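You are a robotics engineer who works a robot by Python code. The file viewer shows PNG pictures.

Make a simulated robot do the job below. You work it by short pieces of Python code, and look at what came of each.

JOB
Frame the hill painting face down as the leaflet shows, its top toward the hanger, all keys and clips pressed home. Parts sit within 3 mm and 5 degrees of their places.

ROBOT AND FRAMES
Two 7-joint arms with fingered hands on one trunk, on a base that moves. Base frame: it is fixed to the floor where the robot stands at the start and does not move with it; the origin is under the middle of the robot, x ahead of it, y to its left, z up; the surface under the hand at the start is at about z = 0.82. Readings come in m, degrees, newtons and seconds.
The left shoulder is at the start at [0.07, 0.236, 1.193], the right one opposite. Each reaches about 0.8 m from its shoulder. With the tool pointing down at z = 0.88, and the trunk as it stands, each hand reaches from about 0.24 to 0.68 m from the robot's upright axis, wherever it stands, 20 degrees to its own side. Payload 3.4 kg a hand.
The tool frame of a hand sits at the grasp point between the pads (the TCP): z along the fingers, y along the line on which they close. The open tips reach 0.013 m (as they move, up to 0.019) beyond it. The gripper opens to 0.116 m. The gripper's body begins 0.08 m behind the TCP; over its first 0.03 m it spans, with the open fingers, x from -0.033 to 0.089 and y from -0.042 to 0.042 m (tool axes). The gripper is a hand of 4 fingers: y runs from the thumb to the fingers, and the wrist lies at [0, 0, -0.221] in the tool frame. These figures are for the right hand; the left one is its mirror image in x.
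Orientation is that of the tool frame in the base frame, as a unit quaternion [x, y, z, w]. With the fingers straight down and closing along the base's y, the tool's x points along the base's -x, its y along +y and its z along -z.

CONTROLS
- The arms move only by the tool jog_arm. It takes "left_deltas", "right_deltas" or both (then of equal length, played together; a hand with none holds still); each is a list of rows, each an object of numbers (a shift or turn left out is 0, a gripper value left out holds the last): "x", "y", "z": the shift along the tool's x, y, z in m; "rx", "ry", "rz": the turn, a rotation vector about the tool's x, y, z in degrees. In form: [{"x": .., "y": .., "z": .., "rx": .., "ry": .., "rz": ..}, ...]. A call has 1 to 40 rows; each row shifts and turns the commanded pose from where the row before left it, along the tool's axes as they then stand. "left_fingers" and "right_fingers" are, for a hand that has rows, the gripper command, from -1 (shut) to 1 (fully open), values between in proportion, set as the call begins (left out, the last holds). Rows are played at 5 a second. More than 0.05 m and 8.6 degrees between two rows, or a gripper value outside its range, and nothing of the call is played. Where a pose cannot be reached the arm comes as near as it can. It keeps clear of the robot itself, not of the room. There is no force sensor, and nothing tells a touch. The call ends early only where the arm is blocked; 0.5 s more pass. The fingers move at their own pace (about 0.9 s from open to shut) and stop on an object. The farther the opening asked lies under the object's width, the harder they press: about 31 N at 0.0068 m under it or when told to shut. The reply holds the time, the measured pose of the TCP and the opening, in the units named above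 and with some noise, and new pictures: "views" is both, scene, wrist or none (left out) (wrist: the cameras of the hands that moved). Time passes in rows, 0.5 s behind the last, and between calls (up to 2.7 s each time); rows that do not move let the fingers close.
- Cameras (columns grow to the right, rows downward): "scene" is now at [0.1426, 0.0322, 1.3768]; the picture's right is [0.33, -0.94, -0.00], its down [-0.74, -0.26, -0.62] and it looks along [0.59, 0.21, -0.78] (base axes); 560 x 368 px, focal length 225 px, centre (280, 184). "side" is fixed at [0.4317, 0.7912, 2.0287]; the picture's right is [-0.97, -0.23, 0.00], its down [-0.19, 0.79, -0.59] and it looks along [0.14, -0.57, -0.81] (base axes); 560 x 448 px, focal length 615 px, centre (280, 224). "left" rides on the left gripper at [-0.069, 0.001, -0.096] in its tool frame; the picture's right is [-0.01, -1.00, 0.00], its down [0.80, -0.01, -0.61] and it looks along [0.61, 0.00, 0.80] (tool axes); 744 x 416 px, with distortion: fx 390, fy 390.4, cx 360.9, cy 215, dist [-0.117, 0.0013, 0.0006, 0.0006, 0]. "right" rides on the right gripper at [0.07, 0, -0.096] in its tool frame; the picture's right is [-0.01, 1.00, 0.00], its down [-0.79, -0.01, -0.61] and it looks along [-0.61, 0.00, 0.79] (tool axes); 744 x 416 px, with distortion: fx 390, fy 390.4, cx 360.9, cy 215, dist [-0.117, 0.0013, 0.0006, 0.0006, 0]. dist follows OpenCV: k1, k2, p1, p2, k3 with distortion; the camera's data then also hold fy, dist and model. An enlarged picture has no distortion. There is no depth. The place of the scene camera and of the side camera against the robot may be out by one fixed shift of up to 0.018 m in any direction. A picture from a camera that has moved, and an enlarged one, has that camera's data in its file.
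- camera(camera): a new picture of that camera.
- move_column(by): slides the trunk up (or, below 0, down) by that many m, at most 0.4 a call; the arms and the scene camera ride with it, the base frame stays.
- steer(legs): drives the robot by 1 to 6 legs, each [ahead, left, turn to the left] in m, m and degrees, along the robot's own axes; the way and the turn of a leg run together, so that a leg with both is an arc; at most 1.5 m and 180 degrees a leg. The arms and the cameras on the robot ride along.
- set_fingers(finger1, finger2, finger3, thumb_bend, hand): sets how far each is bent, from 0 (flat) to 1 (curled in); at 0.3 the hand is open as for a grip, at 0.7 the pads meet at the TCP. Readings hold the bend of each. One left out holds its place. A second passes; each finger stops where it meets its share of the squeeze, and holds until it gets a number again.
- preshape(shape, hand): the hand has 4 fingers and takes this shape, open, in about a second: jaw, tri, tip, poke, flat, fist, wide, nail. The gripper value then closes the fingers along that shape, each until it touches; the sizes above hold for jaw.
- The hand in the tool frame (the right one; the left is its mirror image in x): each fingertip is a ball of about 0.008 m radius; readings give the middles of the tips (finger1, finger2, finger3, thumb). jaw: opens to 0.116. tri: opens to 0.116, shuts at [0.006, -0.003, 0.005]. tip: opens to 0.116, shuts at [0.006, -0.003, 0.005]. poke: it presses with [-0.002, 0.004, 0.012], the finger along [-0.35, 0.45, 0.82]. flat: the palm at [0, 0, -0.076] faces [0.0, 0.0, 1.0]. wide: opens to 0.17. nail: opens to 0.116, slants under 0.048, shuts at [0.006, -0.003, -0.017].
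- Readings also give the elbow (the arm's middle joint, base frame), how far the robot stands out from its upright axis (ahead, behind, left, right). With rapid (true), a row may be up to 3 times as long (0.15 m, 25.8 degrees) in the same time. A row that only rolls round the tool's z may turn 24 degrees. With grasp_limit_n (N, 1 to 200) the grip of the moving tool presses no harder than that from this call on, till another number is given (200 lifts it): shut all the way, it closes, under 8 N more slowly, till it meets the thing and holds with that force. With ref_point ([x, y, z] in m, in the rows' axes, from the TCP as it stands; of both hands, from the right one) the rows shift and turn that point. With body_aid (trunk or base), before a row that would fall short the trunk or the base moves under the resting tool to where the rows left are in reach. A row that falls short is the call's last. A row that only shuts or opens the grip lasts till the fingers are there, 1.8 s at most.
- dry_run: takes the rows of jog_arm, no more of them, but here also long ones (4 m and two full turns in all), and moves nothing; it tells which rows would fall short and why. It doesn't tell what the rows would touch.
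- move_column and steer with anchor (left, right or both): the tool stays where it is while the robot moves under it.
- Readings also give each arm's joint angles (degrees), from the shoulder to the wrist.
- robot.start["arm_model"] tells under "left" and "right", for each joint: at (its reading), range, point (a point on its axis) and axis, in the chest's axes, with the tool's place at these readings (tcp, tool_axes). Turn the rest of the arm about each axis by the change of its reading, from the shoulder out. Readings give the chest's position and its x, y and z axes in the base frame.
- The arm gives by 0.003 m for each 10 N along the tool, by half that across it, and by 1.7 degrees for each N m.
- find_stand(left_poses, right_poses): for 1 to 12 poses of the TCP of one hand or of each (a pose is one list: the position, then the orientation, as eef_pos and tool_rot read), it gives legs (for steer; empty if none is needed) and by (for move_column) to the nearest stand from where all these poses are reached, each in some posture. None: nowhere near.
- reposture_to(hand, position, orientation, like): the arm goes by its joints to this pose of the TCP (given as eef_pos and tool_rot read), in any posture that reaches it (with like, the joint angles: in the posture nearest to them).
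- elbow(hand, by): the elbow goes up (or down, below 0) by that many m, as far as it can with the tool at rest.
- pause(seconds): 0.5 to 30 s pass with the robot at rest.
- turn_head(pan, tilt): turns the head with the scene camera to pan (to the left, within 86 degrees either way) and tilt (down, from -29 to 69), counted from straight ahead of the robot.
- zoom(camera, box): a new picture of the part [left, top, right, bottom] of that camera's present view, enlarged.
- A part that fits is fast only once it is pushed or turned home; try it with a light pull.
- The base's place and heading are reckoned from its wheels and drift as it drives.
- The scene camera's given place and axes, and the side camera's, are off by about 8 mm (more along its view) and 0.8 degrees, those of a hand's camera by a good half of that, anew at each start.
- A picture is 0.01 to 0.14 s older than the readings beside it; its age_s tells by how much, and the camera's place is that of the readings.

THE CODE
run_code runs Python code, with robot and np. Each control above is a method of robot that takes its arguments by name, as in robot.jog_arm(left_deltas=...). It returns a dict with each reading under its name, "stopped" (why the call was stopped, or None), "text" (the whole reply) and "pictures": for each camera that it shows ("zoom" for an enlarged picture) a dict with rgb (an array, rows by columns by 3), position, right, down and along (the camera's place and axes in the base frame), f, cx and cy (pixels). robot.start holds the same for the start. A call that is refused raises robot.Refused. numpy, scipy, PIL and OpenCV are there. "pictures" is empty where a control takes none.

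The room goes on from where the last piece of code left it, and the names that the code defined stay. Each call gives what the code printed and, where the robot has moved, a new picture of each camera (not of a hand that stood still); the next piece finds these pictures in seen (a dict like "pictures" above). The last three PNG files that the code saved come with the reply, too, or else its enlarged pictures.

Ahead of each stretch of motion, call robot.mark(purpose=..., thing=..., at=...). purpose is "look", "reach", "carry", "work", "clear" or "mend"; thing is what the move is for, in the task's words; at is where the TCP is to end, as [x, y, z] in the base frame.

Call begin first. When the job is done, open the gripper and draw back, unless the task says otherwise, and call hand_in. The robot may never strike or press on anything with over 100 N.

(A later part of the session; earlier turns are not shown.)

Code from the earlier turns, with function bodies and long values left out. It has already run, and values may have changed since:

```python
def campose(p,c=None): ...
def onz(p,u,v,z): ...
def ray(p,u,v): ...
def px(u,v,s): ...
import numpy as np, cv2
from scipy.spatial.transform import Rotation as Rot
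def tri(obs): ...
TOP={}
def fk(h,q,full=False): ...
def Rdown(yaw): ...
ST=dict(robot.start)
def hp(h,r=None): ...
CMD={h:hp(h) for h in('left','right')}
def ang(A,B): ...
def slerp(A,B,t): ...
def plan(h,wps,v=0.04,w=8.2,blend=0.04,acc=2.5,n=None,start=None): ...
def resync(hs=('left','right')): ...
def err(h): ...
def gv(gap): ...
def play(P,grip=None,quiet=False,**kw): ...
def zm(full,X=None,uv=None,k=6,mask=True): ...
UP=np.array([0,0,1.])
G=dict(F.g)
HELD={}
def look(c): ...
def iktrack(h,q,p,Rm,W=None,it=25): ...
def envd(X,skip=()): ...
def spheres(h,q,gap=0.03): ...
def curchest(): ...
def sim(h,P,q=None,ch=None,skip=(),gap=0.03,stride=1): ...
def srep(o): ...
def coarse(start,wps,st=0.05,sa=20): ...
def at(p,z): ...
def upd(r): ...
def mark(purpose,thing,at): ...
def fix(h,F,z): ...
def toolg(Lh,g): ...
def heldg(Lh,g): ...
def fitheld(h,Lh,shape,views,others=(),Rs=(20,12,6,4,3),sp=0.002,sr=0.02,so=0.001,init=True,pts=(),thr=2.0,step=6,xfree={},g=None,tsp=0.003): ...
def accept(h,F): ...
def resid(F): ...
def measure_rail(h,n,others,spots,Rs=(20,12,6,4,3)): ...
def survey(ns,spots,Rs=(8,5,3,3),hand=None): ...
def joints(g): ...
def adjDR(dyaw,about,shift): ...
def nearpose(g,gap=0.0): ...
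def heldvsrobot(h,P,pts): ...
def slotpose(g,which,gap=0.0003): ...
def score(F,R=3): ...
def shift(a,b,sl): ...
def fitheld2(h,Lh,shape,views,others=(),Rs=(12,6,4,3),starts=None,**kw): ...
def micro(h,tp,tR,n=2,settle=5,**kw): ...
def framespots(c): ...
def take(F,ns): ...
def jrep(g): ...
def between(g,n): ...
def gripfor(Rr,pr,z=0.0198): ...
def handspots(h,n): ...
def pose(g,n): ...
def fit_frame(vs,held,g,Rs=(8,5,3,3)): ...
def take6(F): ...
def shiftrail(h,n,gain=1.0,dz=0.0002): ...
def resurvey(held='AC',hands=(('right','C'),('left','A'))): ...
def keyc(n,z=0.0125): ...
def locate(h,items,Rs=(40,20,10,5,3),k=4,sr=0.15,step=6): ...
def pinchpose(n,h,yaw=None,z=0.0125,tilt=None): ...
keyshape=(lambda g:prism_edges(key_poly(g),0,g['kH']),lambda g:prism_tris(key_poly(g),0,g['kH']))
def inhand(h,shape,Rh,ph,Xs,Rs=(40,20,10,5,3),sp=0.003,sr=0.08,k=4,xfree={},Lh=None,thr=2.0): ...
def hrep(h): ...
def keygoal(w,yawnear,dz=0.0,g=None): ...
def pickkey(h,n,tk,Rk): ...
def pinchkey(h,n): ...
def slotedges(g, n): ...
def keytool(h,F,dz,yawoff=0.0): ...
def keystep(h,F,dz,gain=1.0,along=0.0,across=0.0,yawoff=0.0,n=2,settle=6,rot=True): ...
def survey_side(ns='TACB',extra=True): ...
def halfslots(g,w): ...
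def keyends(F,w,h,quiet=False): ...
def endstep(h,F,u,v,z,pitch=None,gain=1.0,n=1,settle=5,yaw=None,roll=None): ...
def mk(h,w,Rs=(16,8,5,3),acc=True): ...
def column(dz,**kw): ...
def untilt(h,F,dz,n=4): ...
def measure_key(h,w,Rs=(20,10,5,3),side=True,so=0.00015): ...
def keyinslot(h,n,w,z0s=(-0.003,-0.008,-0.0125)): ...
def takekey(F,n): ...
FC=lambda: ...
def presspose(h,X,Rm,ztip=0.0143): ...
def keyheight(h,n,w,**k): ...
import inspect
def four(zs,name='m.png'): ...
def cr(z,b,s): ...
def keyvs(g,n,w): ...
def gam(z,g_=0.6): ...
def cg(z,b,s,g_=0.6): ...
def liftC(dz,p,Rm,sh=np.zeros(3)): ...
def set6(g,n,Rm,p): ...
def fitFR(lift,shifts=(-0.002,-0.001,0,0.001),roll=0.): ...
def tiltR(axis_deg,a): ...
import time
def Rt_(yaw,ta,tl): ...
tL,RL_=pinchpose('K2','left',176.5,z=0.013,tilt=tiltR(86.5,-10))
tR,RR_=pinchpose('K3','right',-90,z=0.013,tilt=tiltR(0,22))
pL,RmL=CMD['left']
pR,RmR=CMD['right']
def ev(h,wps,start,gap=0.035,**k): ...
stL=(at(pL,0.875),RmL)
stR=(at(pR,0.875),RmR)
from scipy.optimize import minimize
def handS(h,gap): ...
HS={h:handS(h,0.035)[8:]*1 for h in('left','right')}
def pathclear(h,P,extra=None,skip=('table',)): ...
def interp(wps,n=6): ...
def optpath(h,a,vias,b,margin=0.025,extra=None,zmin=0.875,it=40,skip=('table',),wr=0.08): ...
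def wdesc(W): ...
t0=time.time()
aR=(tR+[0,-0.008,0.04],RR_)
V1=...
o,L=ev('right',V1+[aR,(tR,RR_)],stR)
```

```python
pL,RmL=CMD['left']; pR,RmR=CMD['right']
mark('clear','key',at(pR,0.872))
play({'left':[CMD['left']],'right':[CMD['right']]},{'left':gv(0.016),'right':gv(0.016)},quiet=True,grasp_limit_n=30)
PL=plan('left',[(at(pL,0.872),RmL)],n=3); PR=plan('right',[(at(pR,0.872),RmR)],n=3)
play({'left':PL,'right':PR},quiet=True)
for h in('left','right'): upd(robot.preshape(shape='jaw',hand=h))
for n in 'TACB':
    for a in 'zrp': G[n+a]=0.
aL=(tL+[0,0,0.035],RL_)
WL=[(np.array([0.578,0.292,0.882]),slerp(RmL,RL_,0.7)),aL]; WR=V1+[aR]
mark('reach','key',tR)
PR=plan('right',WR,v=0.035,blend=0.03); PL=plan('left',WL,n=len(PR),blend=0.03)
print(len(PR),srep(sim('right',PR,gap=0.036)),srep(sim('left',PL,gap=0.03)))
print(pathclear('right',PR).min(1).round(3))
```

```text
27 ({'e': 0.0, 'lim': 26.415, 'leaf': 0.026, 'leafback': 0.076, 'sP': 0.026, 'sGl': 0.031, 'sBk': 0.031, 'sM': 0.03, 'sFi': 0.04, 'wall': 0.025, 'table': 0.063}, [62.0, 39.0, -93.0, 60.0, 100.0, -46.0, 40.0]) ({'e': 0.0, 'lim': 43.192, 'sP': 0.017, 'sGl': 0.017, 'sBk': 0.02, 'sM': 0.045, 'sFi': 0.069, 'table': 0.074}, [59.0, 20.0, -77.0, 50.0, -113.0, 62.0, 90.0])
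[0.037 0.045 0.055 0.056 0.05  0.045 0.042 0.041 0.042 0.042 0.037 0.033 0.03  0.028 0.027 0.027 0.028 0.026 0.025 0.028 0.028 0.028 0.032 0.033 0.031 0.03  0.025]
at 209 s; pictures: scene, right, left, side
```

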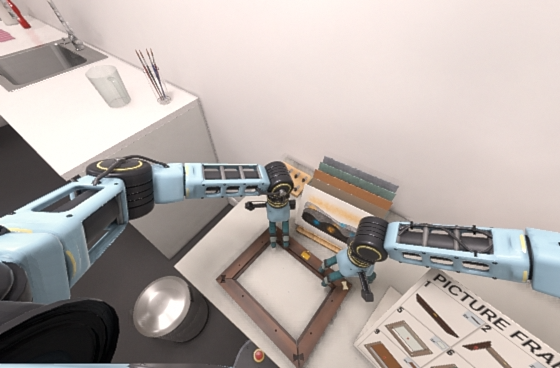

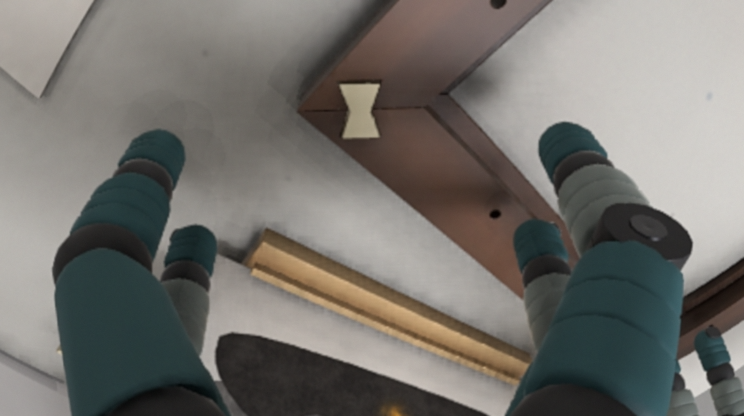

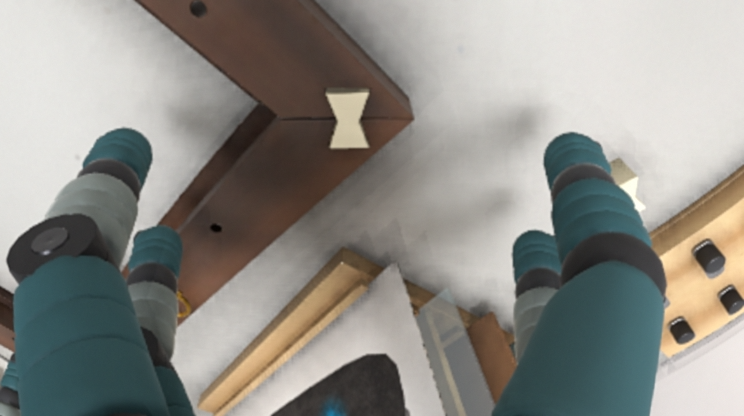

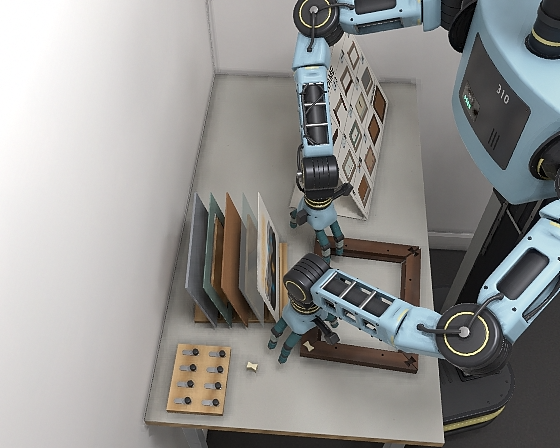

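```python
play({'left':PL+[PL[-1]]*2,'right':PR+[PR[-1]]*2},{'left':gv(0.028),'right':gv(0.036)})
Lr=look('right'); Lh=look('left')
four([zm(Lr,keyc('K3',0.008),k=3),zm(Lh,keyc('K2',0.008),k=3)])
```

```text
left t 215.9 p [0.6299 0.3034 0.8733] err mm [-0.5 -0.4 -3.1] deg [0.42 0.23 0.43] gap 0.0264 q [58.6, 20.1, -77.3, 49.9, -114.2, 62.3, 90.3] elb [0.304 0.294 1.198] chest [ 0.1767 -0.1125  1.3319]
right t 215.9 p [ 0.7817 -0.061   0.8688] err mm [-1.5  1.6 -1.9] deg [-0.06  0.3   0.07] gap 0.0357 q [61.9, 38.9, -91.9, 60.1, 98.8, -46.6, 39.8] elb [ 0.588 -0.332  1.223] chest [ 0.1767 -0.1125  1.3319]
at 216 s; pictures: scene, right, left, side, t.png, m.png
```

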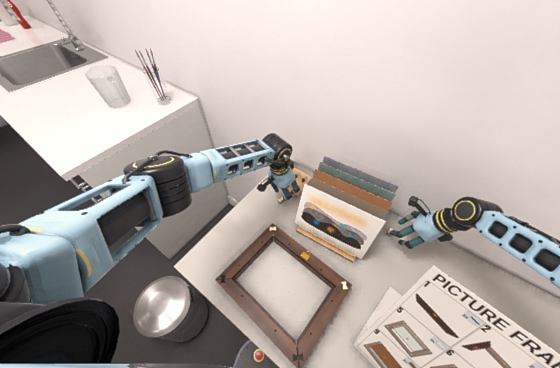

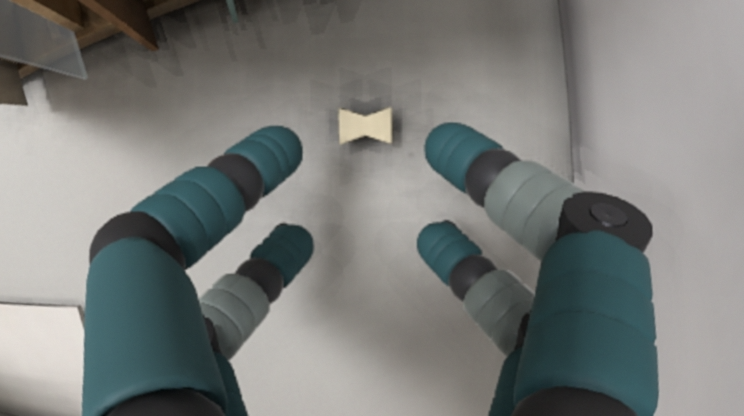

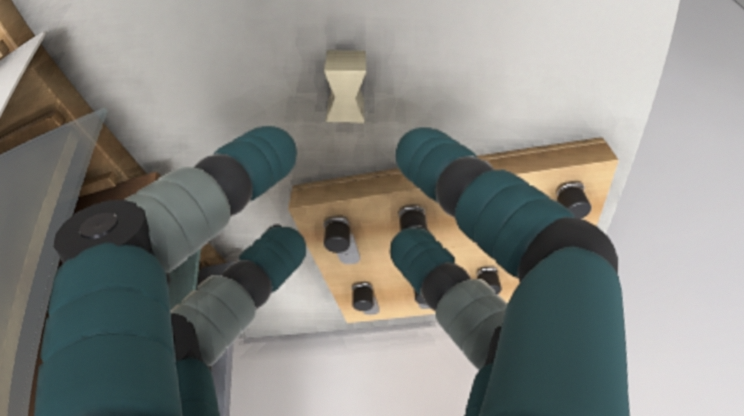

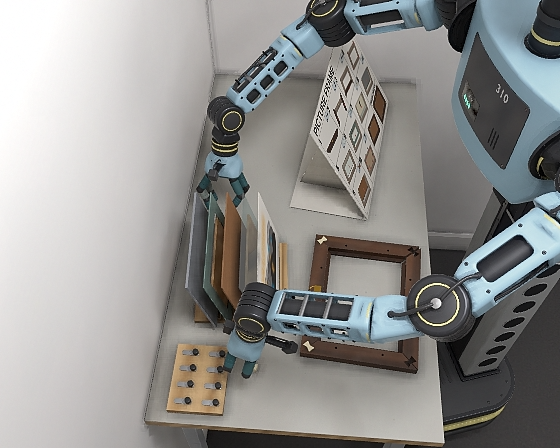

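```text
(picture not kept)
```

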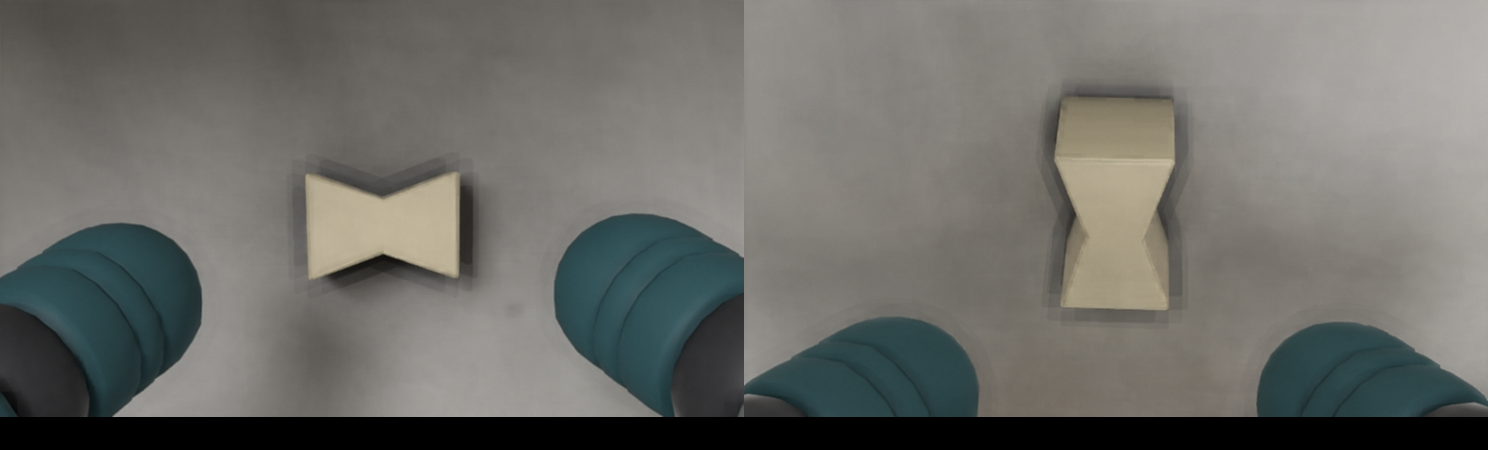

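```python
resync()
FL_=locate('left',[(keyc('K2',0.008),['K2'])]); print(resid(FL_)); fix('left',FL_,FL_.vs[0][0])
FR_=locate('right',[(keyc('K3',0.008),['K3'])]); print(resid(FR_)); fix('right',FR_,FR_.vs[0][0])
Lh=FL_.vs[0][0]; Lh=look('left'); D=look('side')
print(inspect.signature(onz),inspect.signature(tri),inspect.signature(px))
za=zm(Lh,uv=(335,225),k=5); zb=zm(Lh,uv=(570,180),k=5); zc=zm(D,np.array([0.68,0.35,0.836]),k=6); zd=zm(Lh,uv=(365,290),k=6)
four([gam(za,0.7),gam(zb,0.7),zc,gam(zd,0.7)]); KEEP={'clipL':[za,zb,zc,zd]}
```

```text
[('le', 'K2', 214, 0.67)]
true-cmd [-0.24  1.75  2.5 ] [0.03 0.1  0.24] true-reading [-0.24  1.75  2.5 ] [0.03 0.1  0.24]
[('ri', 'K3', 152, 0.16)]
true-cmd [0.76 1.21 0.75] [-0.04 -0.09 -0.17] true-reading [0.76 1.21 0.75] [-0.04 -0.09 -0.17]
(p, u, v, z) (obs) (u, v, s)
at 216 s; pictures: t.png, m.png
```

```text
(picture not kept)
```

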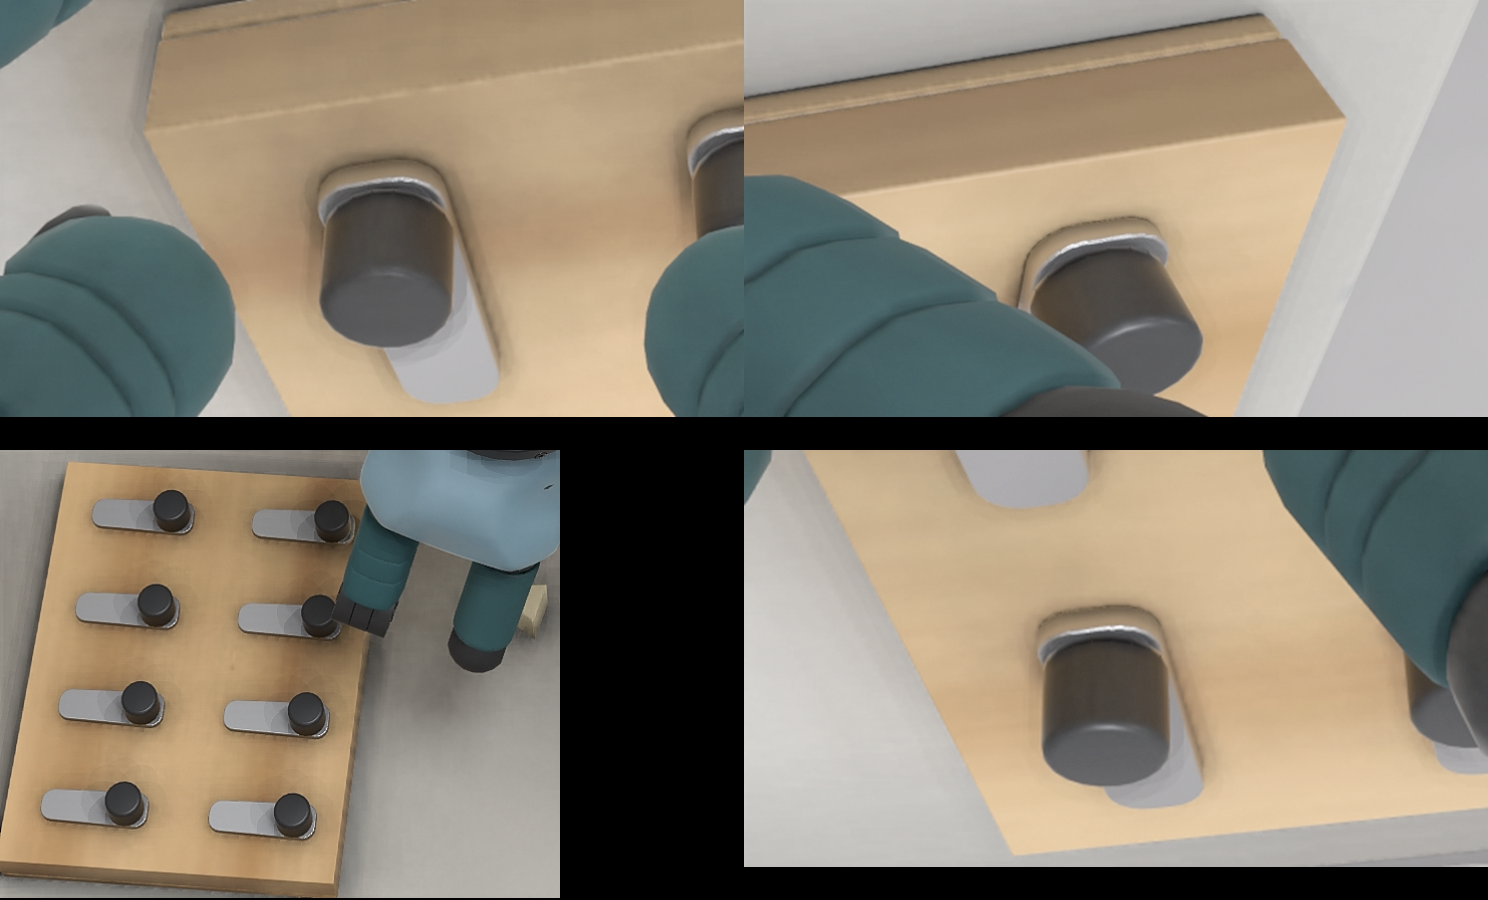

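```python
zt=G['zt']
b0=onz(za,164,14,zt); b1=onz(zb,1262-744,15,zt); print('bottom corners',b0,b1)
for z_ in(0.834,0.836,0.838): print(z_,onz(za,146,133,z_),onz(zb,1346-744,117,z_),onz(zc,337,884-450,z_),onz(zc,68,462-450,z_))
print(tri([(zb,1346-744,117),(zc,337,434)]) if True else '')
tL,RL_=pinchpose('K2','left',176.5,z=0.013,tilt=tiltR(86.5,-10))
for y in(0.022,-0.022,0.008,-0.008): print(tL+RL_@[0.019,y,0.005])
```

```text
bottom corners [0.6641 0.2759 0.8207] [0.6409 0.4116 0.8207]
0.834 [0.6661 0.2756 0.834 ] [0.6421 0.4135 0.834 ] [0.6416 0.413  0.834 ] [0.7749 0.2937 0.834 ]
0.836 [0.664  0.2762 0.836 ] [0.6404 0.4118 0.836 ] [0.6413 0.4137 0.836 ] [0.7743 0.2945 0.836 ]
0.838 [0.6619 0.2769 0.838 ] [0.6387 0.4101 0.838 ] [0.6409 0.4143 0.838 ] [0.7737 0.2953 0.838 ]
Traceback (most recent call last):
  File "code159", line 4, in <module>
    print(tri([(zb,1346-744,117),(zc,337,434)]) if True else '')
          ~~~^^^^^^^^^^^^^^^^^^^^^^^^^^^^^^^^^^
  File "code15", line 5, in tri
    for p,uv in obs:
        ^^^^
ValueError: too many values to unpack (expected 2)
at 216 s; pictures: none, as the robot has not moved
```

```python
tL,RL_=pinchpose('K2','left',np.degrees(G['K2t']),z=0.013,tilt=tiltR(86.5,-18))
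tR,RR_=pinchpose('K3','right',np.degrees(G['K3t'])+180-90,z=0.013,tilt=tiltR(0,22))
PL=plan('left',[(tL+[0,0,0.015],RL_),(tL,RL_)],n=7,blend=0.008); PR=plan('right',[(tR+[0,-0.001,0.015],RR_),(tR,RR_)],n=7,blend=0.008)
print(srep(sim('left',PL,gap=0.024)),srep(sim('right',PR,gap=0.034)))
play({'left':PL+[PL[-1]]*3,'right':PR+[PR[-1]]*3},{'left':gv(0.024),'right':gv(0.032)})
for h,n,t in(('left','K2',tL),('right','K3',tR)):
    F=locate(h,[(keyc(n,0.008),[n])]); print(resid(F)); fix(h,F,F.vs[0][0]); print(h,'off',(CMD[h][1].T@(t-CMD[h][0])*1000).round(2))
four([zm(look('right'),keyc('K3',0.008),k=3),zm(look('left'),keyc('K2',0.008),k=2),zm(look('side'),keyc('K2',0.008)),zm(look('scene'),keyc('K3',0.008))])
```

```text
({'e': 0.0, 'lim': 43.726, 'sP': 0.032, 'sGl': 0.022, 'sBk': 0.022, 'sM': 0.045, 'sFi': 0.067, 'table': 0.039}, [53.0, 24.0, -77.0, 53.0, -116.0, 50.0, 90.0]) ({'e': 0.0, 'lim': 46.383, 'leaf': 0.037, 'leafback': 0.065, 'sP': 0.071, 'sGl': 0.053, 'sBk': 0.033, 'sM': 0.021, 'sFi': 0.027, 'wall': 0.024, 'table': 0.023}, [58.0, 32.0, -90.0, 48.0, 101.0, -45.0, 33.0])
left t 219.0 p [0.6296 0.3022 0.8417] err mm [ 0.4 -1.7 -2.1] deg [-0.36 -0.29 -0.51] gap 0.0239 q [53.1, 22.2, -76.4, 50.7, -115.4, 49.6, 88.3] elb [0.284 0.295 1.179] chest [ 0.1701 -0.1129  1.3314]
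right t 219.0 p [ 0.7833 -0.0564  0.8402] err mm [ 0.2 -1.8  9.5] deg [-0.56 -0.09  0.16] gap 0.0315 q [58.4, 32.4, -89.8, 49.1, 100.5, -46.0, 33.9] elb [ 0.584 -0.306  1.201] chest [ 0.1701 -0.1129  1.3314]
[('le', 'K2', 246, 0.38)]
true-cmd [-0.84  0.29 -0.29] [-0.34 -0.28 -0.14] true-reading [-1.26  1.98  1.84] [0.01 0.01 0.37]
left off [ 0.9   0.23 -0.  ]
[('ri', 'K3', 186, 0.21)]
true-cmd [ 0.31 -0.65 10.88] [-0.36 -0.13 -0.03] true-reading [0.15 1.16 1.41] [ 0.19 -0.04 -0.19]
right off [-3.41 -0.33 10.35]
at 219 s; pictures: scene, right, left, side, t.png, m.png
```

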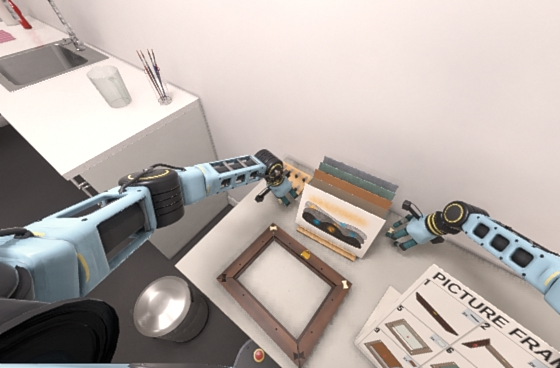

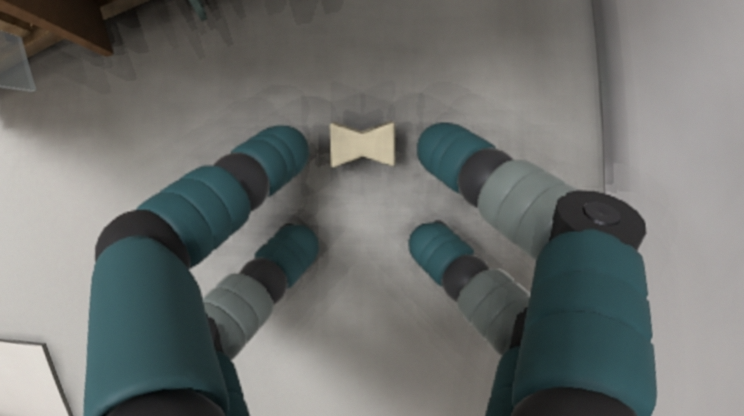

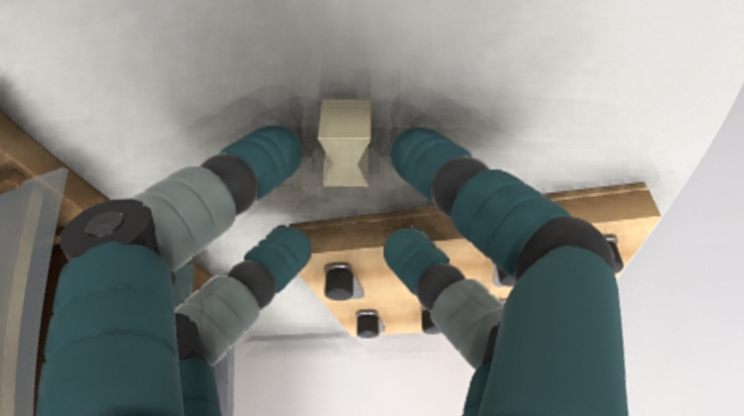

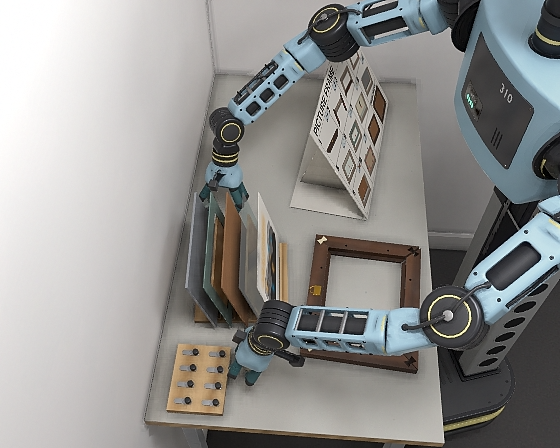

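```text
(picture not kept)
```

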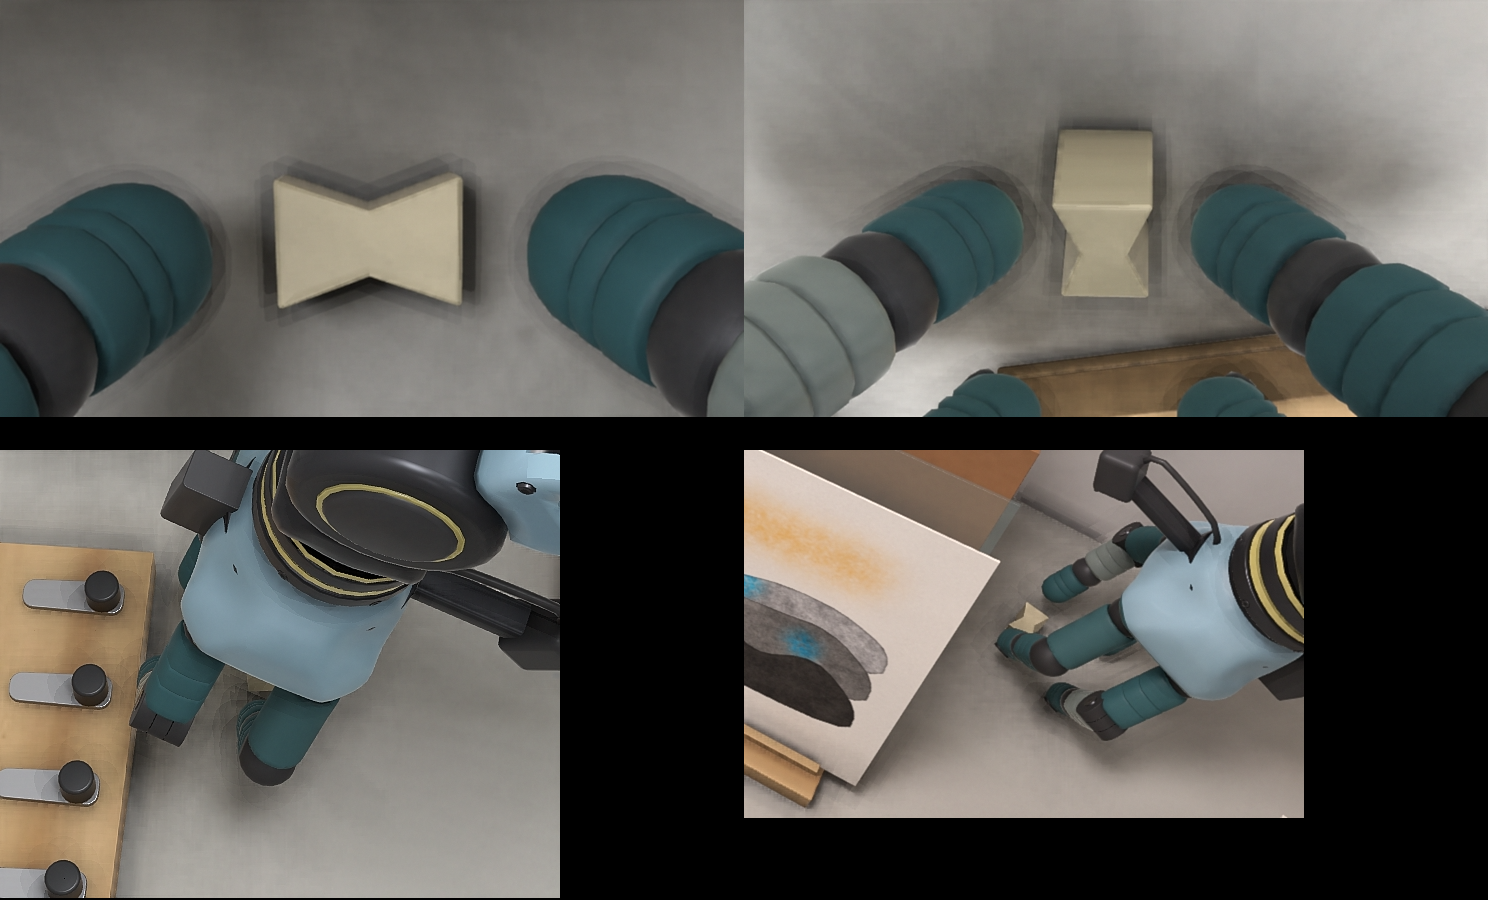

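```python
CMD['right']=(tR,RR_)
mark('mend','key',tR+[0,0,0.028])
micro('right',tR+[0,0,0.028],RR_,3,4); print(err('right'),err('left'),ST['chest position'])
def pinchpose2(n,h,yaw,z,tilt,sx):
    Rm=tilt@Rdown(yaw); return keyc(n,z)-Rm@[sx,0,0.0045],Rm
for tl in(28,33,38):
    t2,R2=pinchpose2('K3','right',np.degrees(G['K3t'])+90,0.0132,tiltR(0,tl),-0.019)
    P=coarse(CMD['right'],[(t2+[0,-0.002,0.016],R2),(t2,R2)],st=0.01,sa=5); print(tl,t2.round(4),srep(sim('right',P,gap=0.032)))
F=locate('left',[(keyc('K2',0.008),['K2'])]); print(resid(F)); fix('left',F,F.vs[0][0]); print('left off',(CMD['left'][1].T@(tL-CMD['left'][0])*1000).round(2))
```

```text
step [ 0.  0. 28.] 0.0
(array([-0.9391, -1.3229,  1.1731]), array([0.1748, 0.0017, 0.092 ])) (array([ 4.163 , -1.663 , -1.7358]), array([ 0.0982, -0.0178, -0.3538])) [ 0.1761 -0.1115  1.3305]
28 [ 0.7832 -0.0206  0.8468] ({'e': 0.0, 'lim': 46.3, 'leaf': 0.038, 'leafback': 0.066, 'sP': 0.063, 'sGl': 0.035, 'sBk': 0.014, 'sM': 0.003, 'sFi': 0.009, 'wall': 0.019, 'table': 0.036}, [58.0, 31.0, -88.0, 48.0, 106.0, -43.0, 30.0])
33 [ 0.7832 -0.0218  0.848 ] ({'e': 0.0, 'lim': 46.67, 'leaf': 0.031, 'leafback': 0.059, 'sP': 0.063, 'sGl': 0.036, 'sBk': 0.017, 'sM': 0.011, 'sFi': 0.011, 'wall': 0.02, 'table': 0.034}, [55.0, 32.0, -84.0, 49.0, 111.0, -41.0, 23.0])
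38 [ 0.7832 -0.0231  0.8491] ({'e': 0.0, 'lim': 45.947, 'leaf': 0.021, 'leafback': 0.05, 'sP': 0.064, 'sGl': 0.039, 'sBk': 0.021, 'sM': 0.012, 'sFi': 0.013, 'wall': 0.021, 'table': 0.032}, [51.0, 33.0, -80.0, 48.0, 116.0, -41.0, 15.0])
[('le', 'K2', 244, 0.48)]
true-cmd [2.11 0.4  0.16] [0.12 0.   0.02] true-reading [-2.05  2.06  1.89] [0.02 0.02 0.37]
left off [-1.12  0.76 -0.51]
at 221 s; pictures: scene, right, side, t.png
```

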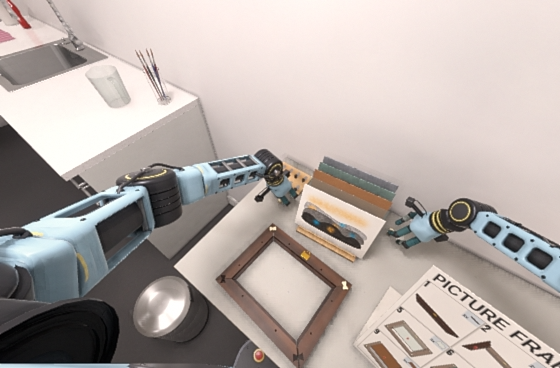

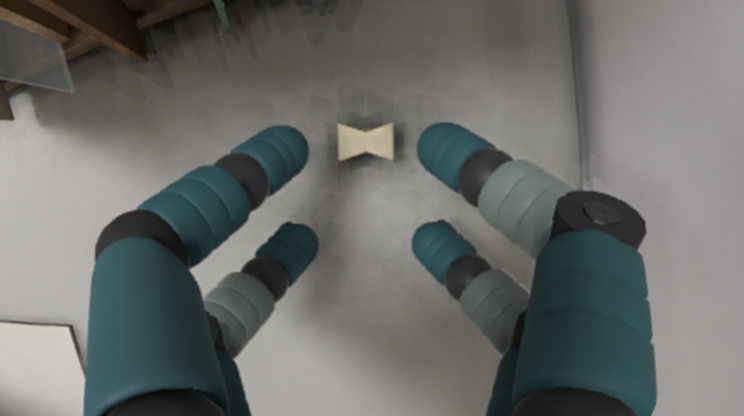

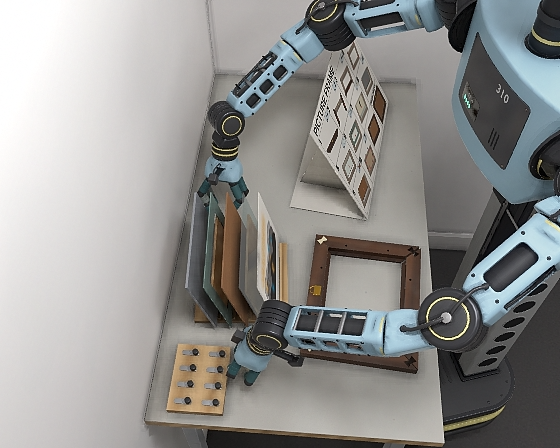

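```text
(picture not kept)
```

```python
F=locate('right',[(keyc('K3',0.008),['K3'])]); print(resid(F)); fix('right',F,F.vs[0][0])
tR,RR_=pinchpose2('K3','right',np.degrees(G['K3t'])+90,0.0132,tiltR(0,33),-0.019)
mark('reach','key',tR)
PR=plan('right',[(tR+[0,-0.004,0.016],RR_),(tR+[0,0,0.002],RR_)],n=7,blend=0.006)
print(min((p+Rm@[-0.019,0,0.005])[2] for p,Rm in PR)-G['zt'])
KL=(CMD['left'][1].T@pose(G,'K2')[0],CMD['left'][1].T@(pose(G,'K2')[1]-CMD['left'][0]))
play({'left':[CMD['left']]*10,'right':PR+[PR[-1]]*3},{'left':-1.,'right':gv(0.032)},grasp_limit_n=8)
F=locate('right',[(keyc('K3',0.008),['K3'])]); print(resid(F)); fix('right',F,F.vs[0][0]); print('off',(CMD['right'][1].T@(tR-CMD['right'][0])*1000).round(2),((tR-CMD['right'][0])*1000).round(2))
print(ST['left_fingertips'])
four([zm(look('right'),keyc('K3',0.008),k=3),zm(look('left'),keyc('K2',0.008),k=3),zm(look('side'),keyc('K3',0.05)),zm(look('scene'),keyc('K3',0.008))])
```

```text
[('ri', 'K3', 161, 0.21)]
true-cmd [-0.86 -0.08  1.77] [ 0.31 -0.01 -0.  ] true-reading [0.08 1.24 0.6 ] [ 0.14 -0.01 -0.1 ]
0.014780664716027347
left t 224.0 p [0.6299 0.3028 0.8413] err mm [-0.6 -1.8 -2.4] deg [-0.04  0.1  -0.26] gap 0.0012 q [52.9, 23.7, -76.7, 53.5, -116.2, 49.9, 89.9] elb [0.281 0.299 1.177] chest [ 0.1763 -0.1111  1.3304]
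right t 224.0 p [ 0.7838 -0.0227  0.8486] err mm [ 0.6 -0.9 -1.4] deg [-0.15  0.14  0.21] gap 0.0314 q [54.4, 32.3, -83.1, 48.3, 110.1, -42.1, 22.4] elb [ 0.578 -0.307  1.191] chest [ 0.1763 -0.1111  1.3304]
[('ri', 'K3', 171, 0.29)]
true-cmd [ 0.22  0.46 -0.16] [0.03 0.14 0.12] true-reading [-0.38  1.36  1.24] [ 0.18  0.01 -0.08]
off [-1.4  -0.21  1.29] [-0.22 -0.46 -1.84]
[[-0.0191, 0.01, 0.0048], [0.0198, 0.0069, 0.0037], [0.0198, -0.0043, 0.0035], [-0.0199, -0.0092, 0.005]]
at 224 s; pictures: scene, right, left, side, t.png, m.png
```

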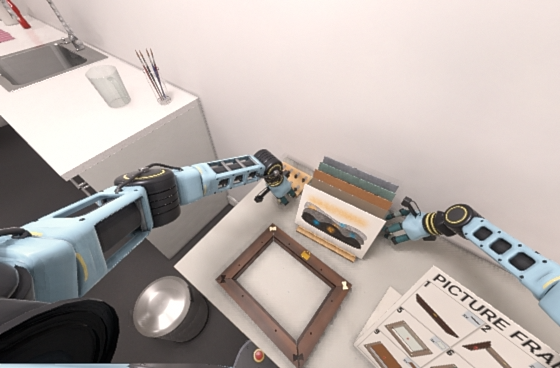

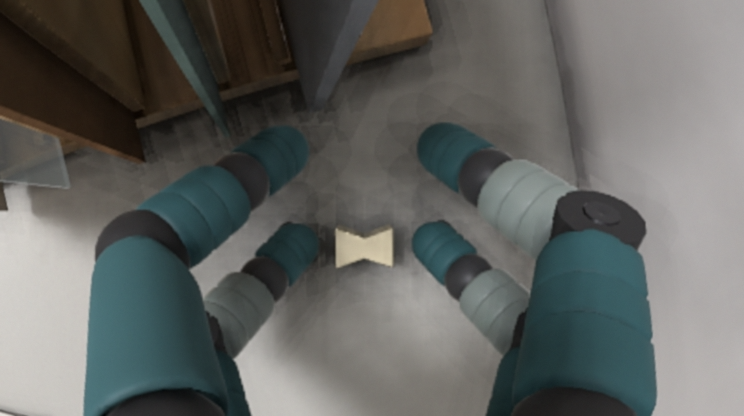

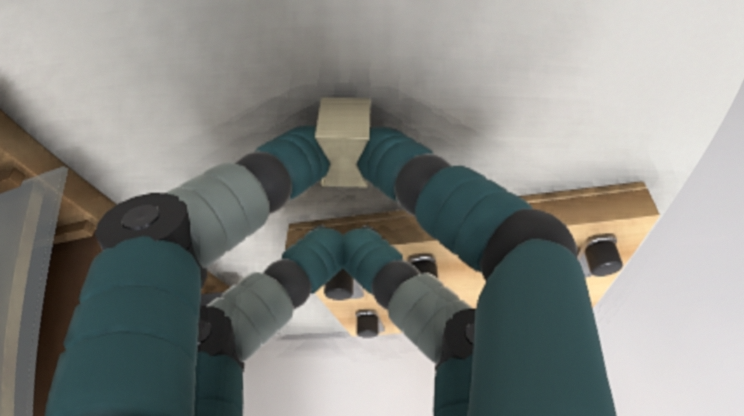

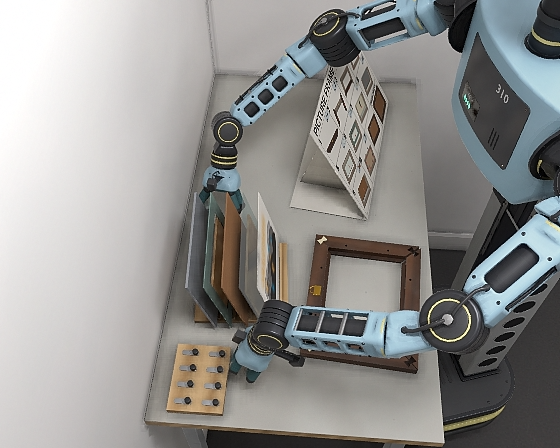

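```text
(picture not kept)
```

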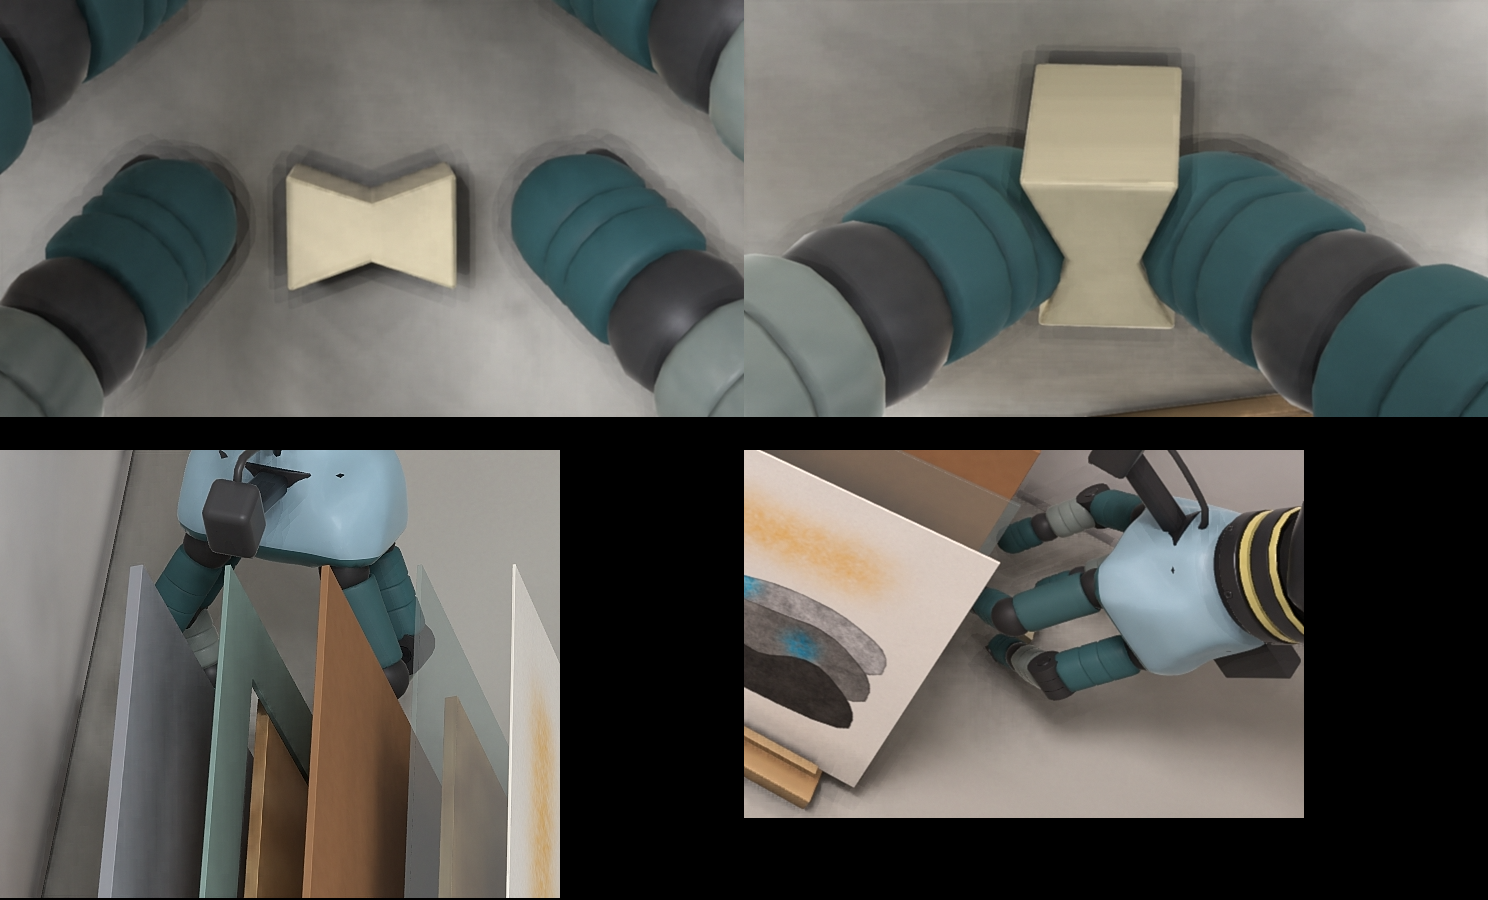

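```python
Lr=look('right'); KEEP['rackR']=[zm(Lr,uv=(u,v),k=3) for u,v in[(124,70),(330,70),(124,160)]]; KEEP['rackRfull']=Lr; KEEP['rackLfull']=look('left')
micro('right',tR,RR_,1,1)
def pinchkey2(h,n,sx):
    t,Rt=CMD[h]; Ro,po=pose(G,n); Rh=Rt.T@Ro; ph=Rt.T@(po-t); c=ph+Rh@[0,0,0.0125]; ph=ph+np.array([0,-c[1],0]); return Rh,ph
Rh,ph=pinchkey2('right','K3',-0.019)
play({'right':[CMD['right']]},{'right':-1.},grasp_limit_n=8); print(ST['right_fingertips'])
F=inhand('right',keyshape,Rh,ph,[[0,0,0.008]]); print(resid(F)); hrep('right'); FA=F
F=inhand('left',keyshape,KL[0],KL[1],[[0,0,0.008]]); print(resid(F)); hrep('left')
for h in HELD: print(h,(HELD[h][1]+HELD[h][0]@[0,0,0.013]).round(4),np.degrees(Rot.from_matrix(CMD[h][1]@HELD[h][0]).as_euler('xyz')).round(1))
four([np.array(FA.draw(FA.vs[0],['H'],scale=1)) if False else FA.vs[0],F.vs[0]])
```

```text
step [-0.22 -0.46 -1.84] 0.19
right t 226.4 p [ 0.7839 -0.0236  0.8456] err mm [ 0.6 -1.8 -2.4] deg [-0.05  0.19  0.31] gap 0.0055 q [54.0, 31.9, -82.9, 47.6, 110.3, -42.0, 21.8] elb [ 0.574 -0.308  1.189] chest [ 0.1764 -0.1112  1.3304]
[[0.0187, 0.0061, 0.0041], [-0.0188, 0.0175, 0.0039], [-0.0183, -0.0144, 0.0041], [0.0194, -0.0055, 0.0034]]
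[('ri', 'H', 132, 0.3)]
held p [-25.67   1.36  13.82] rot [-25.52 -26.1   87.01]
[('le', 'H', 133, 0.24)]
held p [-23.01   0.36  15.06] rot [  1.34 -17.17   0.17]
left [-0.0192  0.0007  0.0026] [ -1.1   1.1 176.4]
right [-0.0186  0.0014  0.0029] [  -0.    -0.4 -179.8]
at 226 s; pictures: scene, right, side, t.png, m.png
```

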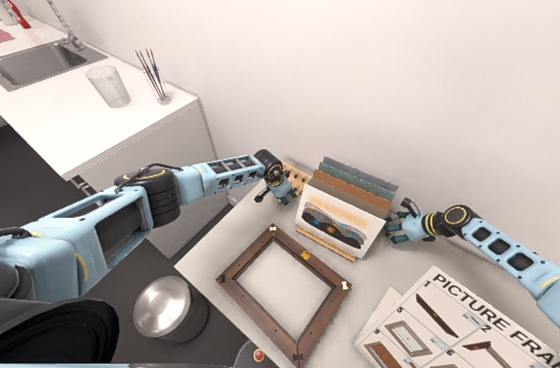

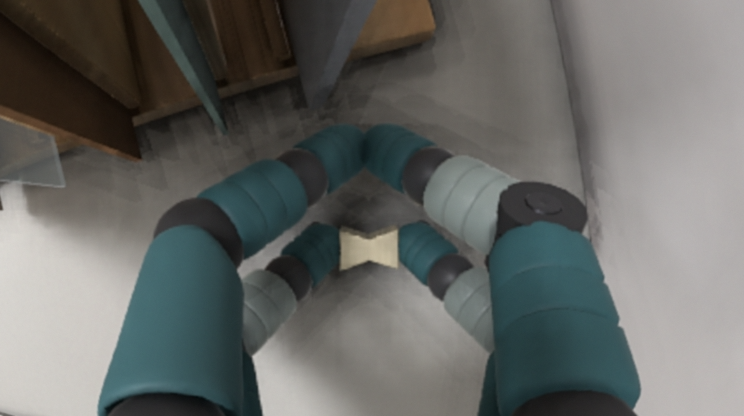

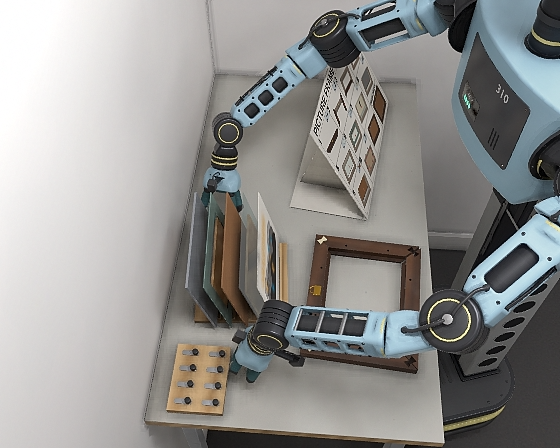

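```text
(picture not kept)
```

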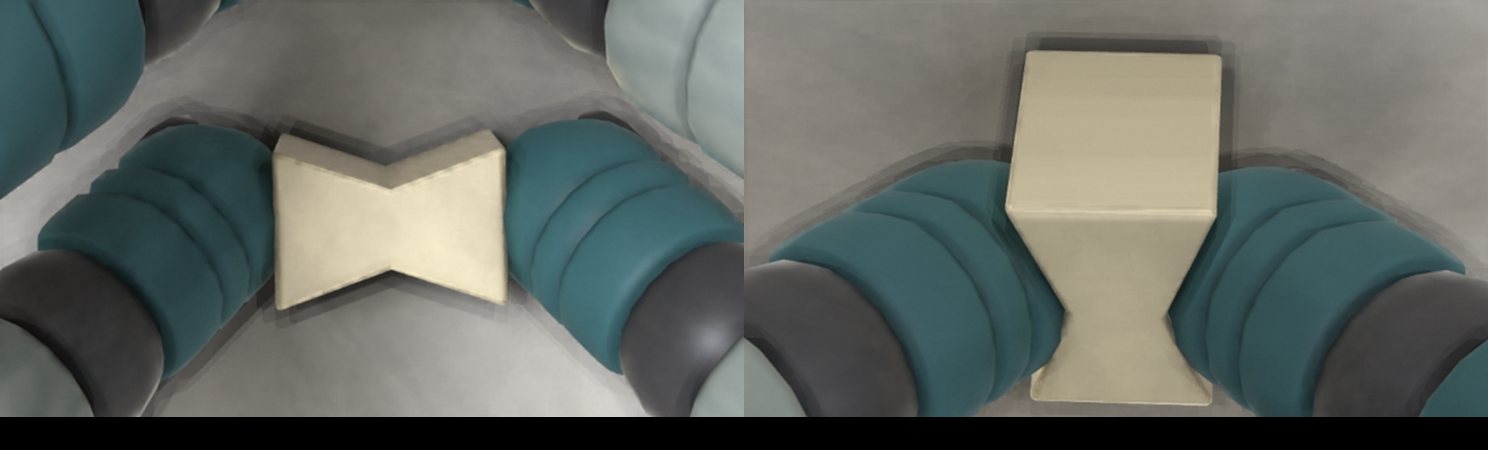

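```python
D=look('side')
z1=zm(D,np.array([0.70,0.03,0.93]),k=5); z2=zm(D,np.array([0.68,0.19,0.92]),k=5)
four([gam(z1,0.7),gam(z2,0.7),gam(KEEP['rackR'][0],0.55),gam(KEEP['rackR'][1],0.55)])
print({k:(v[0].round(4),v[1].round(4)) for k,v in TOP.items()})
```

```text
{'P': (array([0.62  , 0.2165, 1.0008]), array([ 0.6764, -0.0099,  1.0004])), 'Gl': (array([0.6526, 0.2245, 1.0009]), array([0.708 , 0.0001, 1.002 ])), 'Bk': (array([0.6841, 0.2325, 1.0014]), array([0.7408, 0.0064, 1.0007])), 'M': (array([0.7178, 0.2406, 1.0007]), array([0.7748, 0.0146, 1.0003])), 'Fi': (array([0.7486, 0.2484, 1.001 ]), array([0.8057, 0.022 , 0.9996]))}
at 226 s; pictures: t.png, m.png
```

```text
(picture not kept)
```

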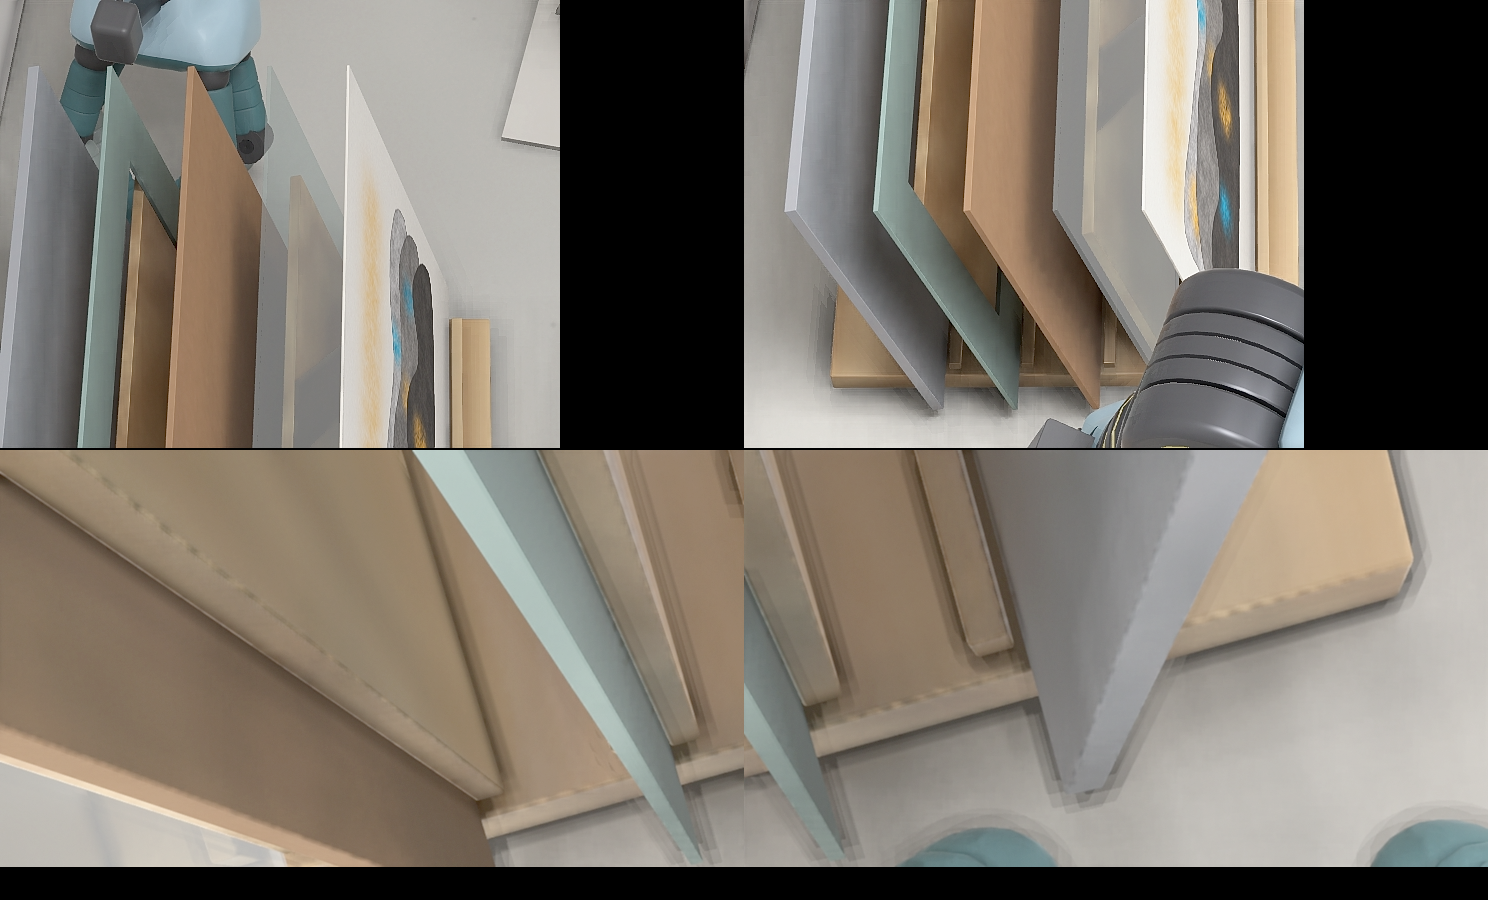

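```python
ry=np.radians(14.1); ln=np.radians(13.8)
eh=np.array([np.cos(ry),np.sin(ry),0]); eu=np.array([-np.sin(ry),np.cos(ry),0]); ev=eh*np.sin(ln)+UP*np.cos(ln); en=eh*np.cos(ln)-UP*np.sin(ln)
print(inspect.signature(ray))
def onplane(p,u,v,X0,n):
    a=onz(p,u,v,0.8); o=campose(p)[0]; d=a-o; return o+d*((X0-o)@n)/(d@n)
def rk(X,n): 
    c=(TOP[n][0]+TOP[n][1])/2; d=X-c; return (np.array([d@eu,d@ev,d@en])*1000).round(1)
cG=(TOP['Gl'][0]+TOP['Gl'][1])/2; cM=(TOP['M'][0]+TOP['M'][1])/2
print('divider',rk(onplane(z1,296,176,cG+en*0.003,en),'Gl'),rk(onplane(z2,344,235,cG+en*0.003,en),'Gl'))
print('mat window',[rk(onplane(z,u,v,cM,en),'M') for z,u,v in[(z1,133,168),(z2,165,181),(z2,253,315),(z2,271,408),(z2,133,210)]])
print({n:(rk(TOP[n][0],'Gl'),rk(TOP[n][1],'Gl')) for n in TOP})
Lr=look('right'); zf=zm(Lr,uv=(240,230),k=2.0); zg=zm(Lr,uv=(490,230),k=2.0); four([gam(zf,0.7),gam(zg,0.7)])
```

```text
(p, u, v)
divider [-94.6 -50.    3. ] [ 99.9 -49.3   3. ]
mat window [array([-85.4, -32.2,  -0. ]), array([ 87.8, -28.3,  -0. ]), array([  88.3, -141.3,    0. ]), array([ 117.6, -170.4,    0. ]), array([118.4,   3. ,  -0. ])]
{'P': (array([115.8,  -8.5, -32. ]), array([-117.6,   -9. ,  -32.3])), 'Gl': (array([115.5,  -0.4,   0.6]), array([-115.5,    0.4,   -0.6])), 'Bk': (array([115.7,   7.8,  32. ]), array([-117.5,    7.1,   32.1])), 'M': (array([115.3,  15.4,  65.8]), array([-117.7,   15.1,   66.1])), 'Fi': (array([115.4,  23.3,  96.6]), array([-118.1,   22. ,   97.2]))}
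at 226 s; pictures: t.png, m.png
```

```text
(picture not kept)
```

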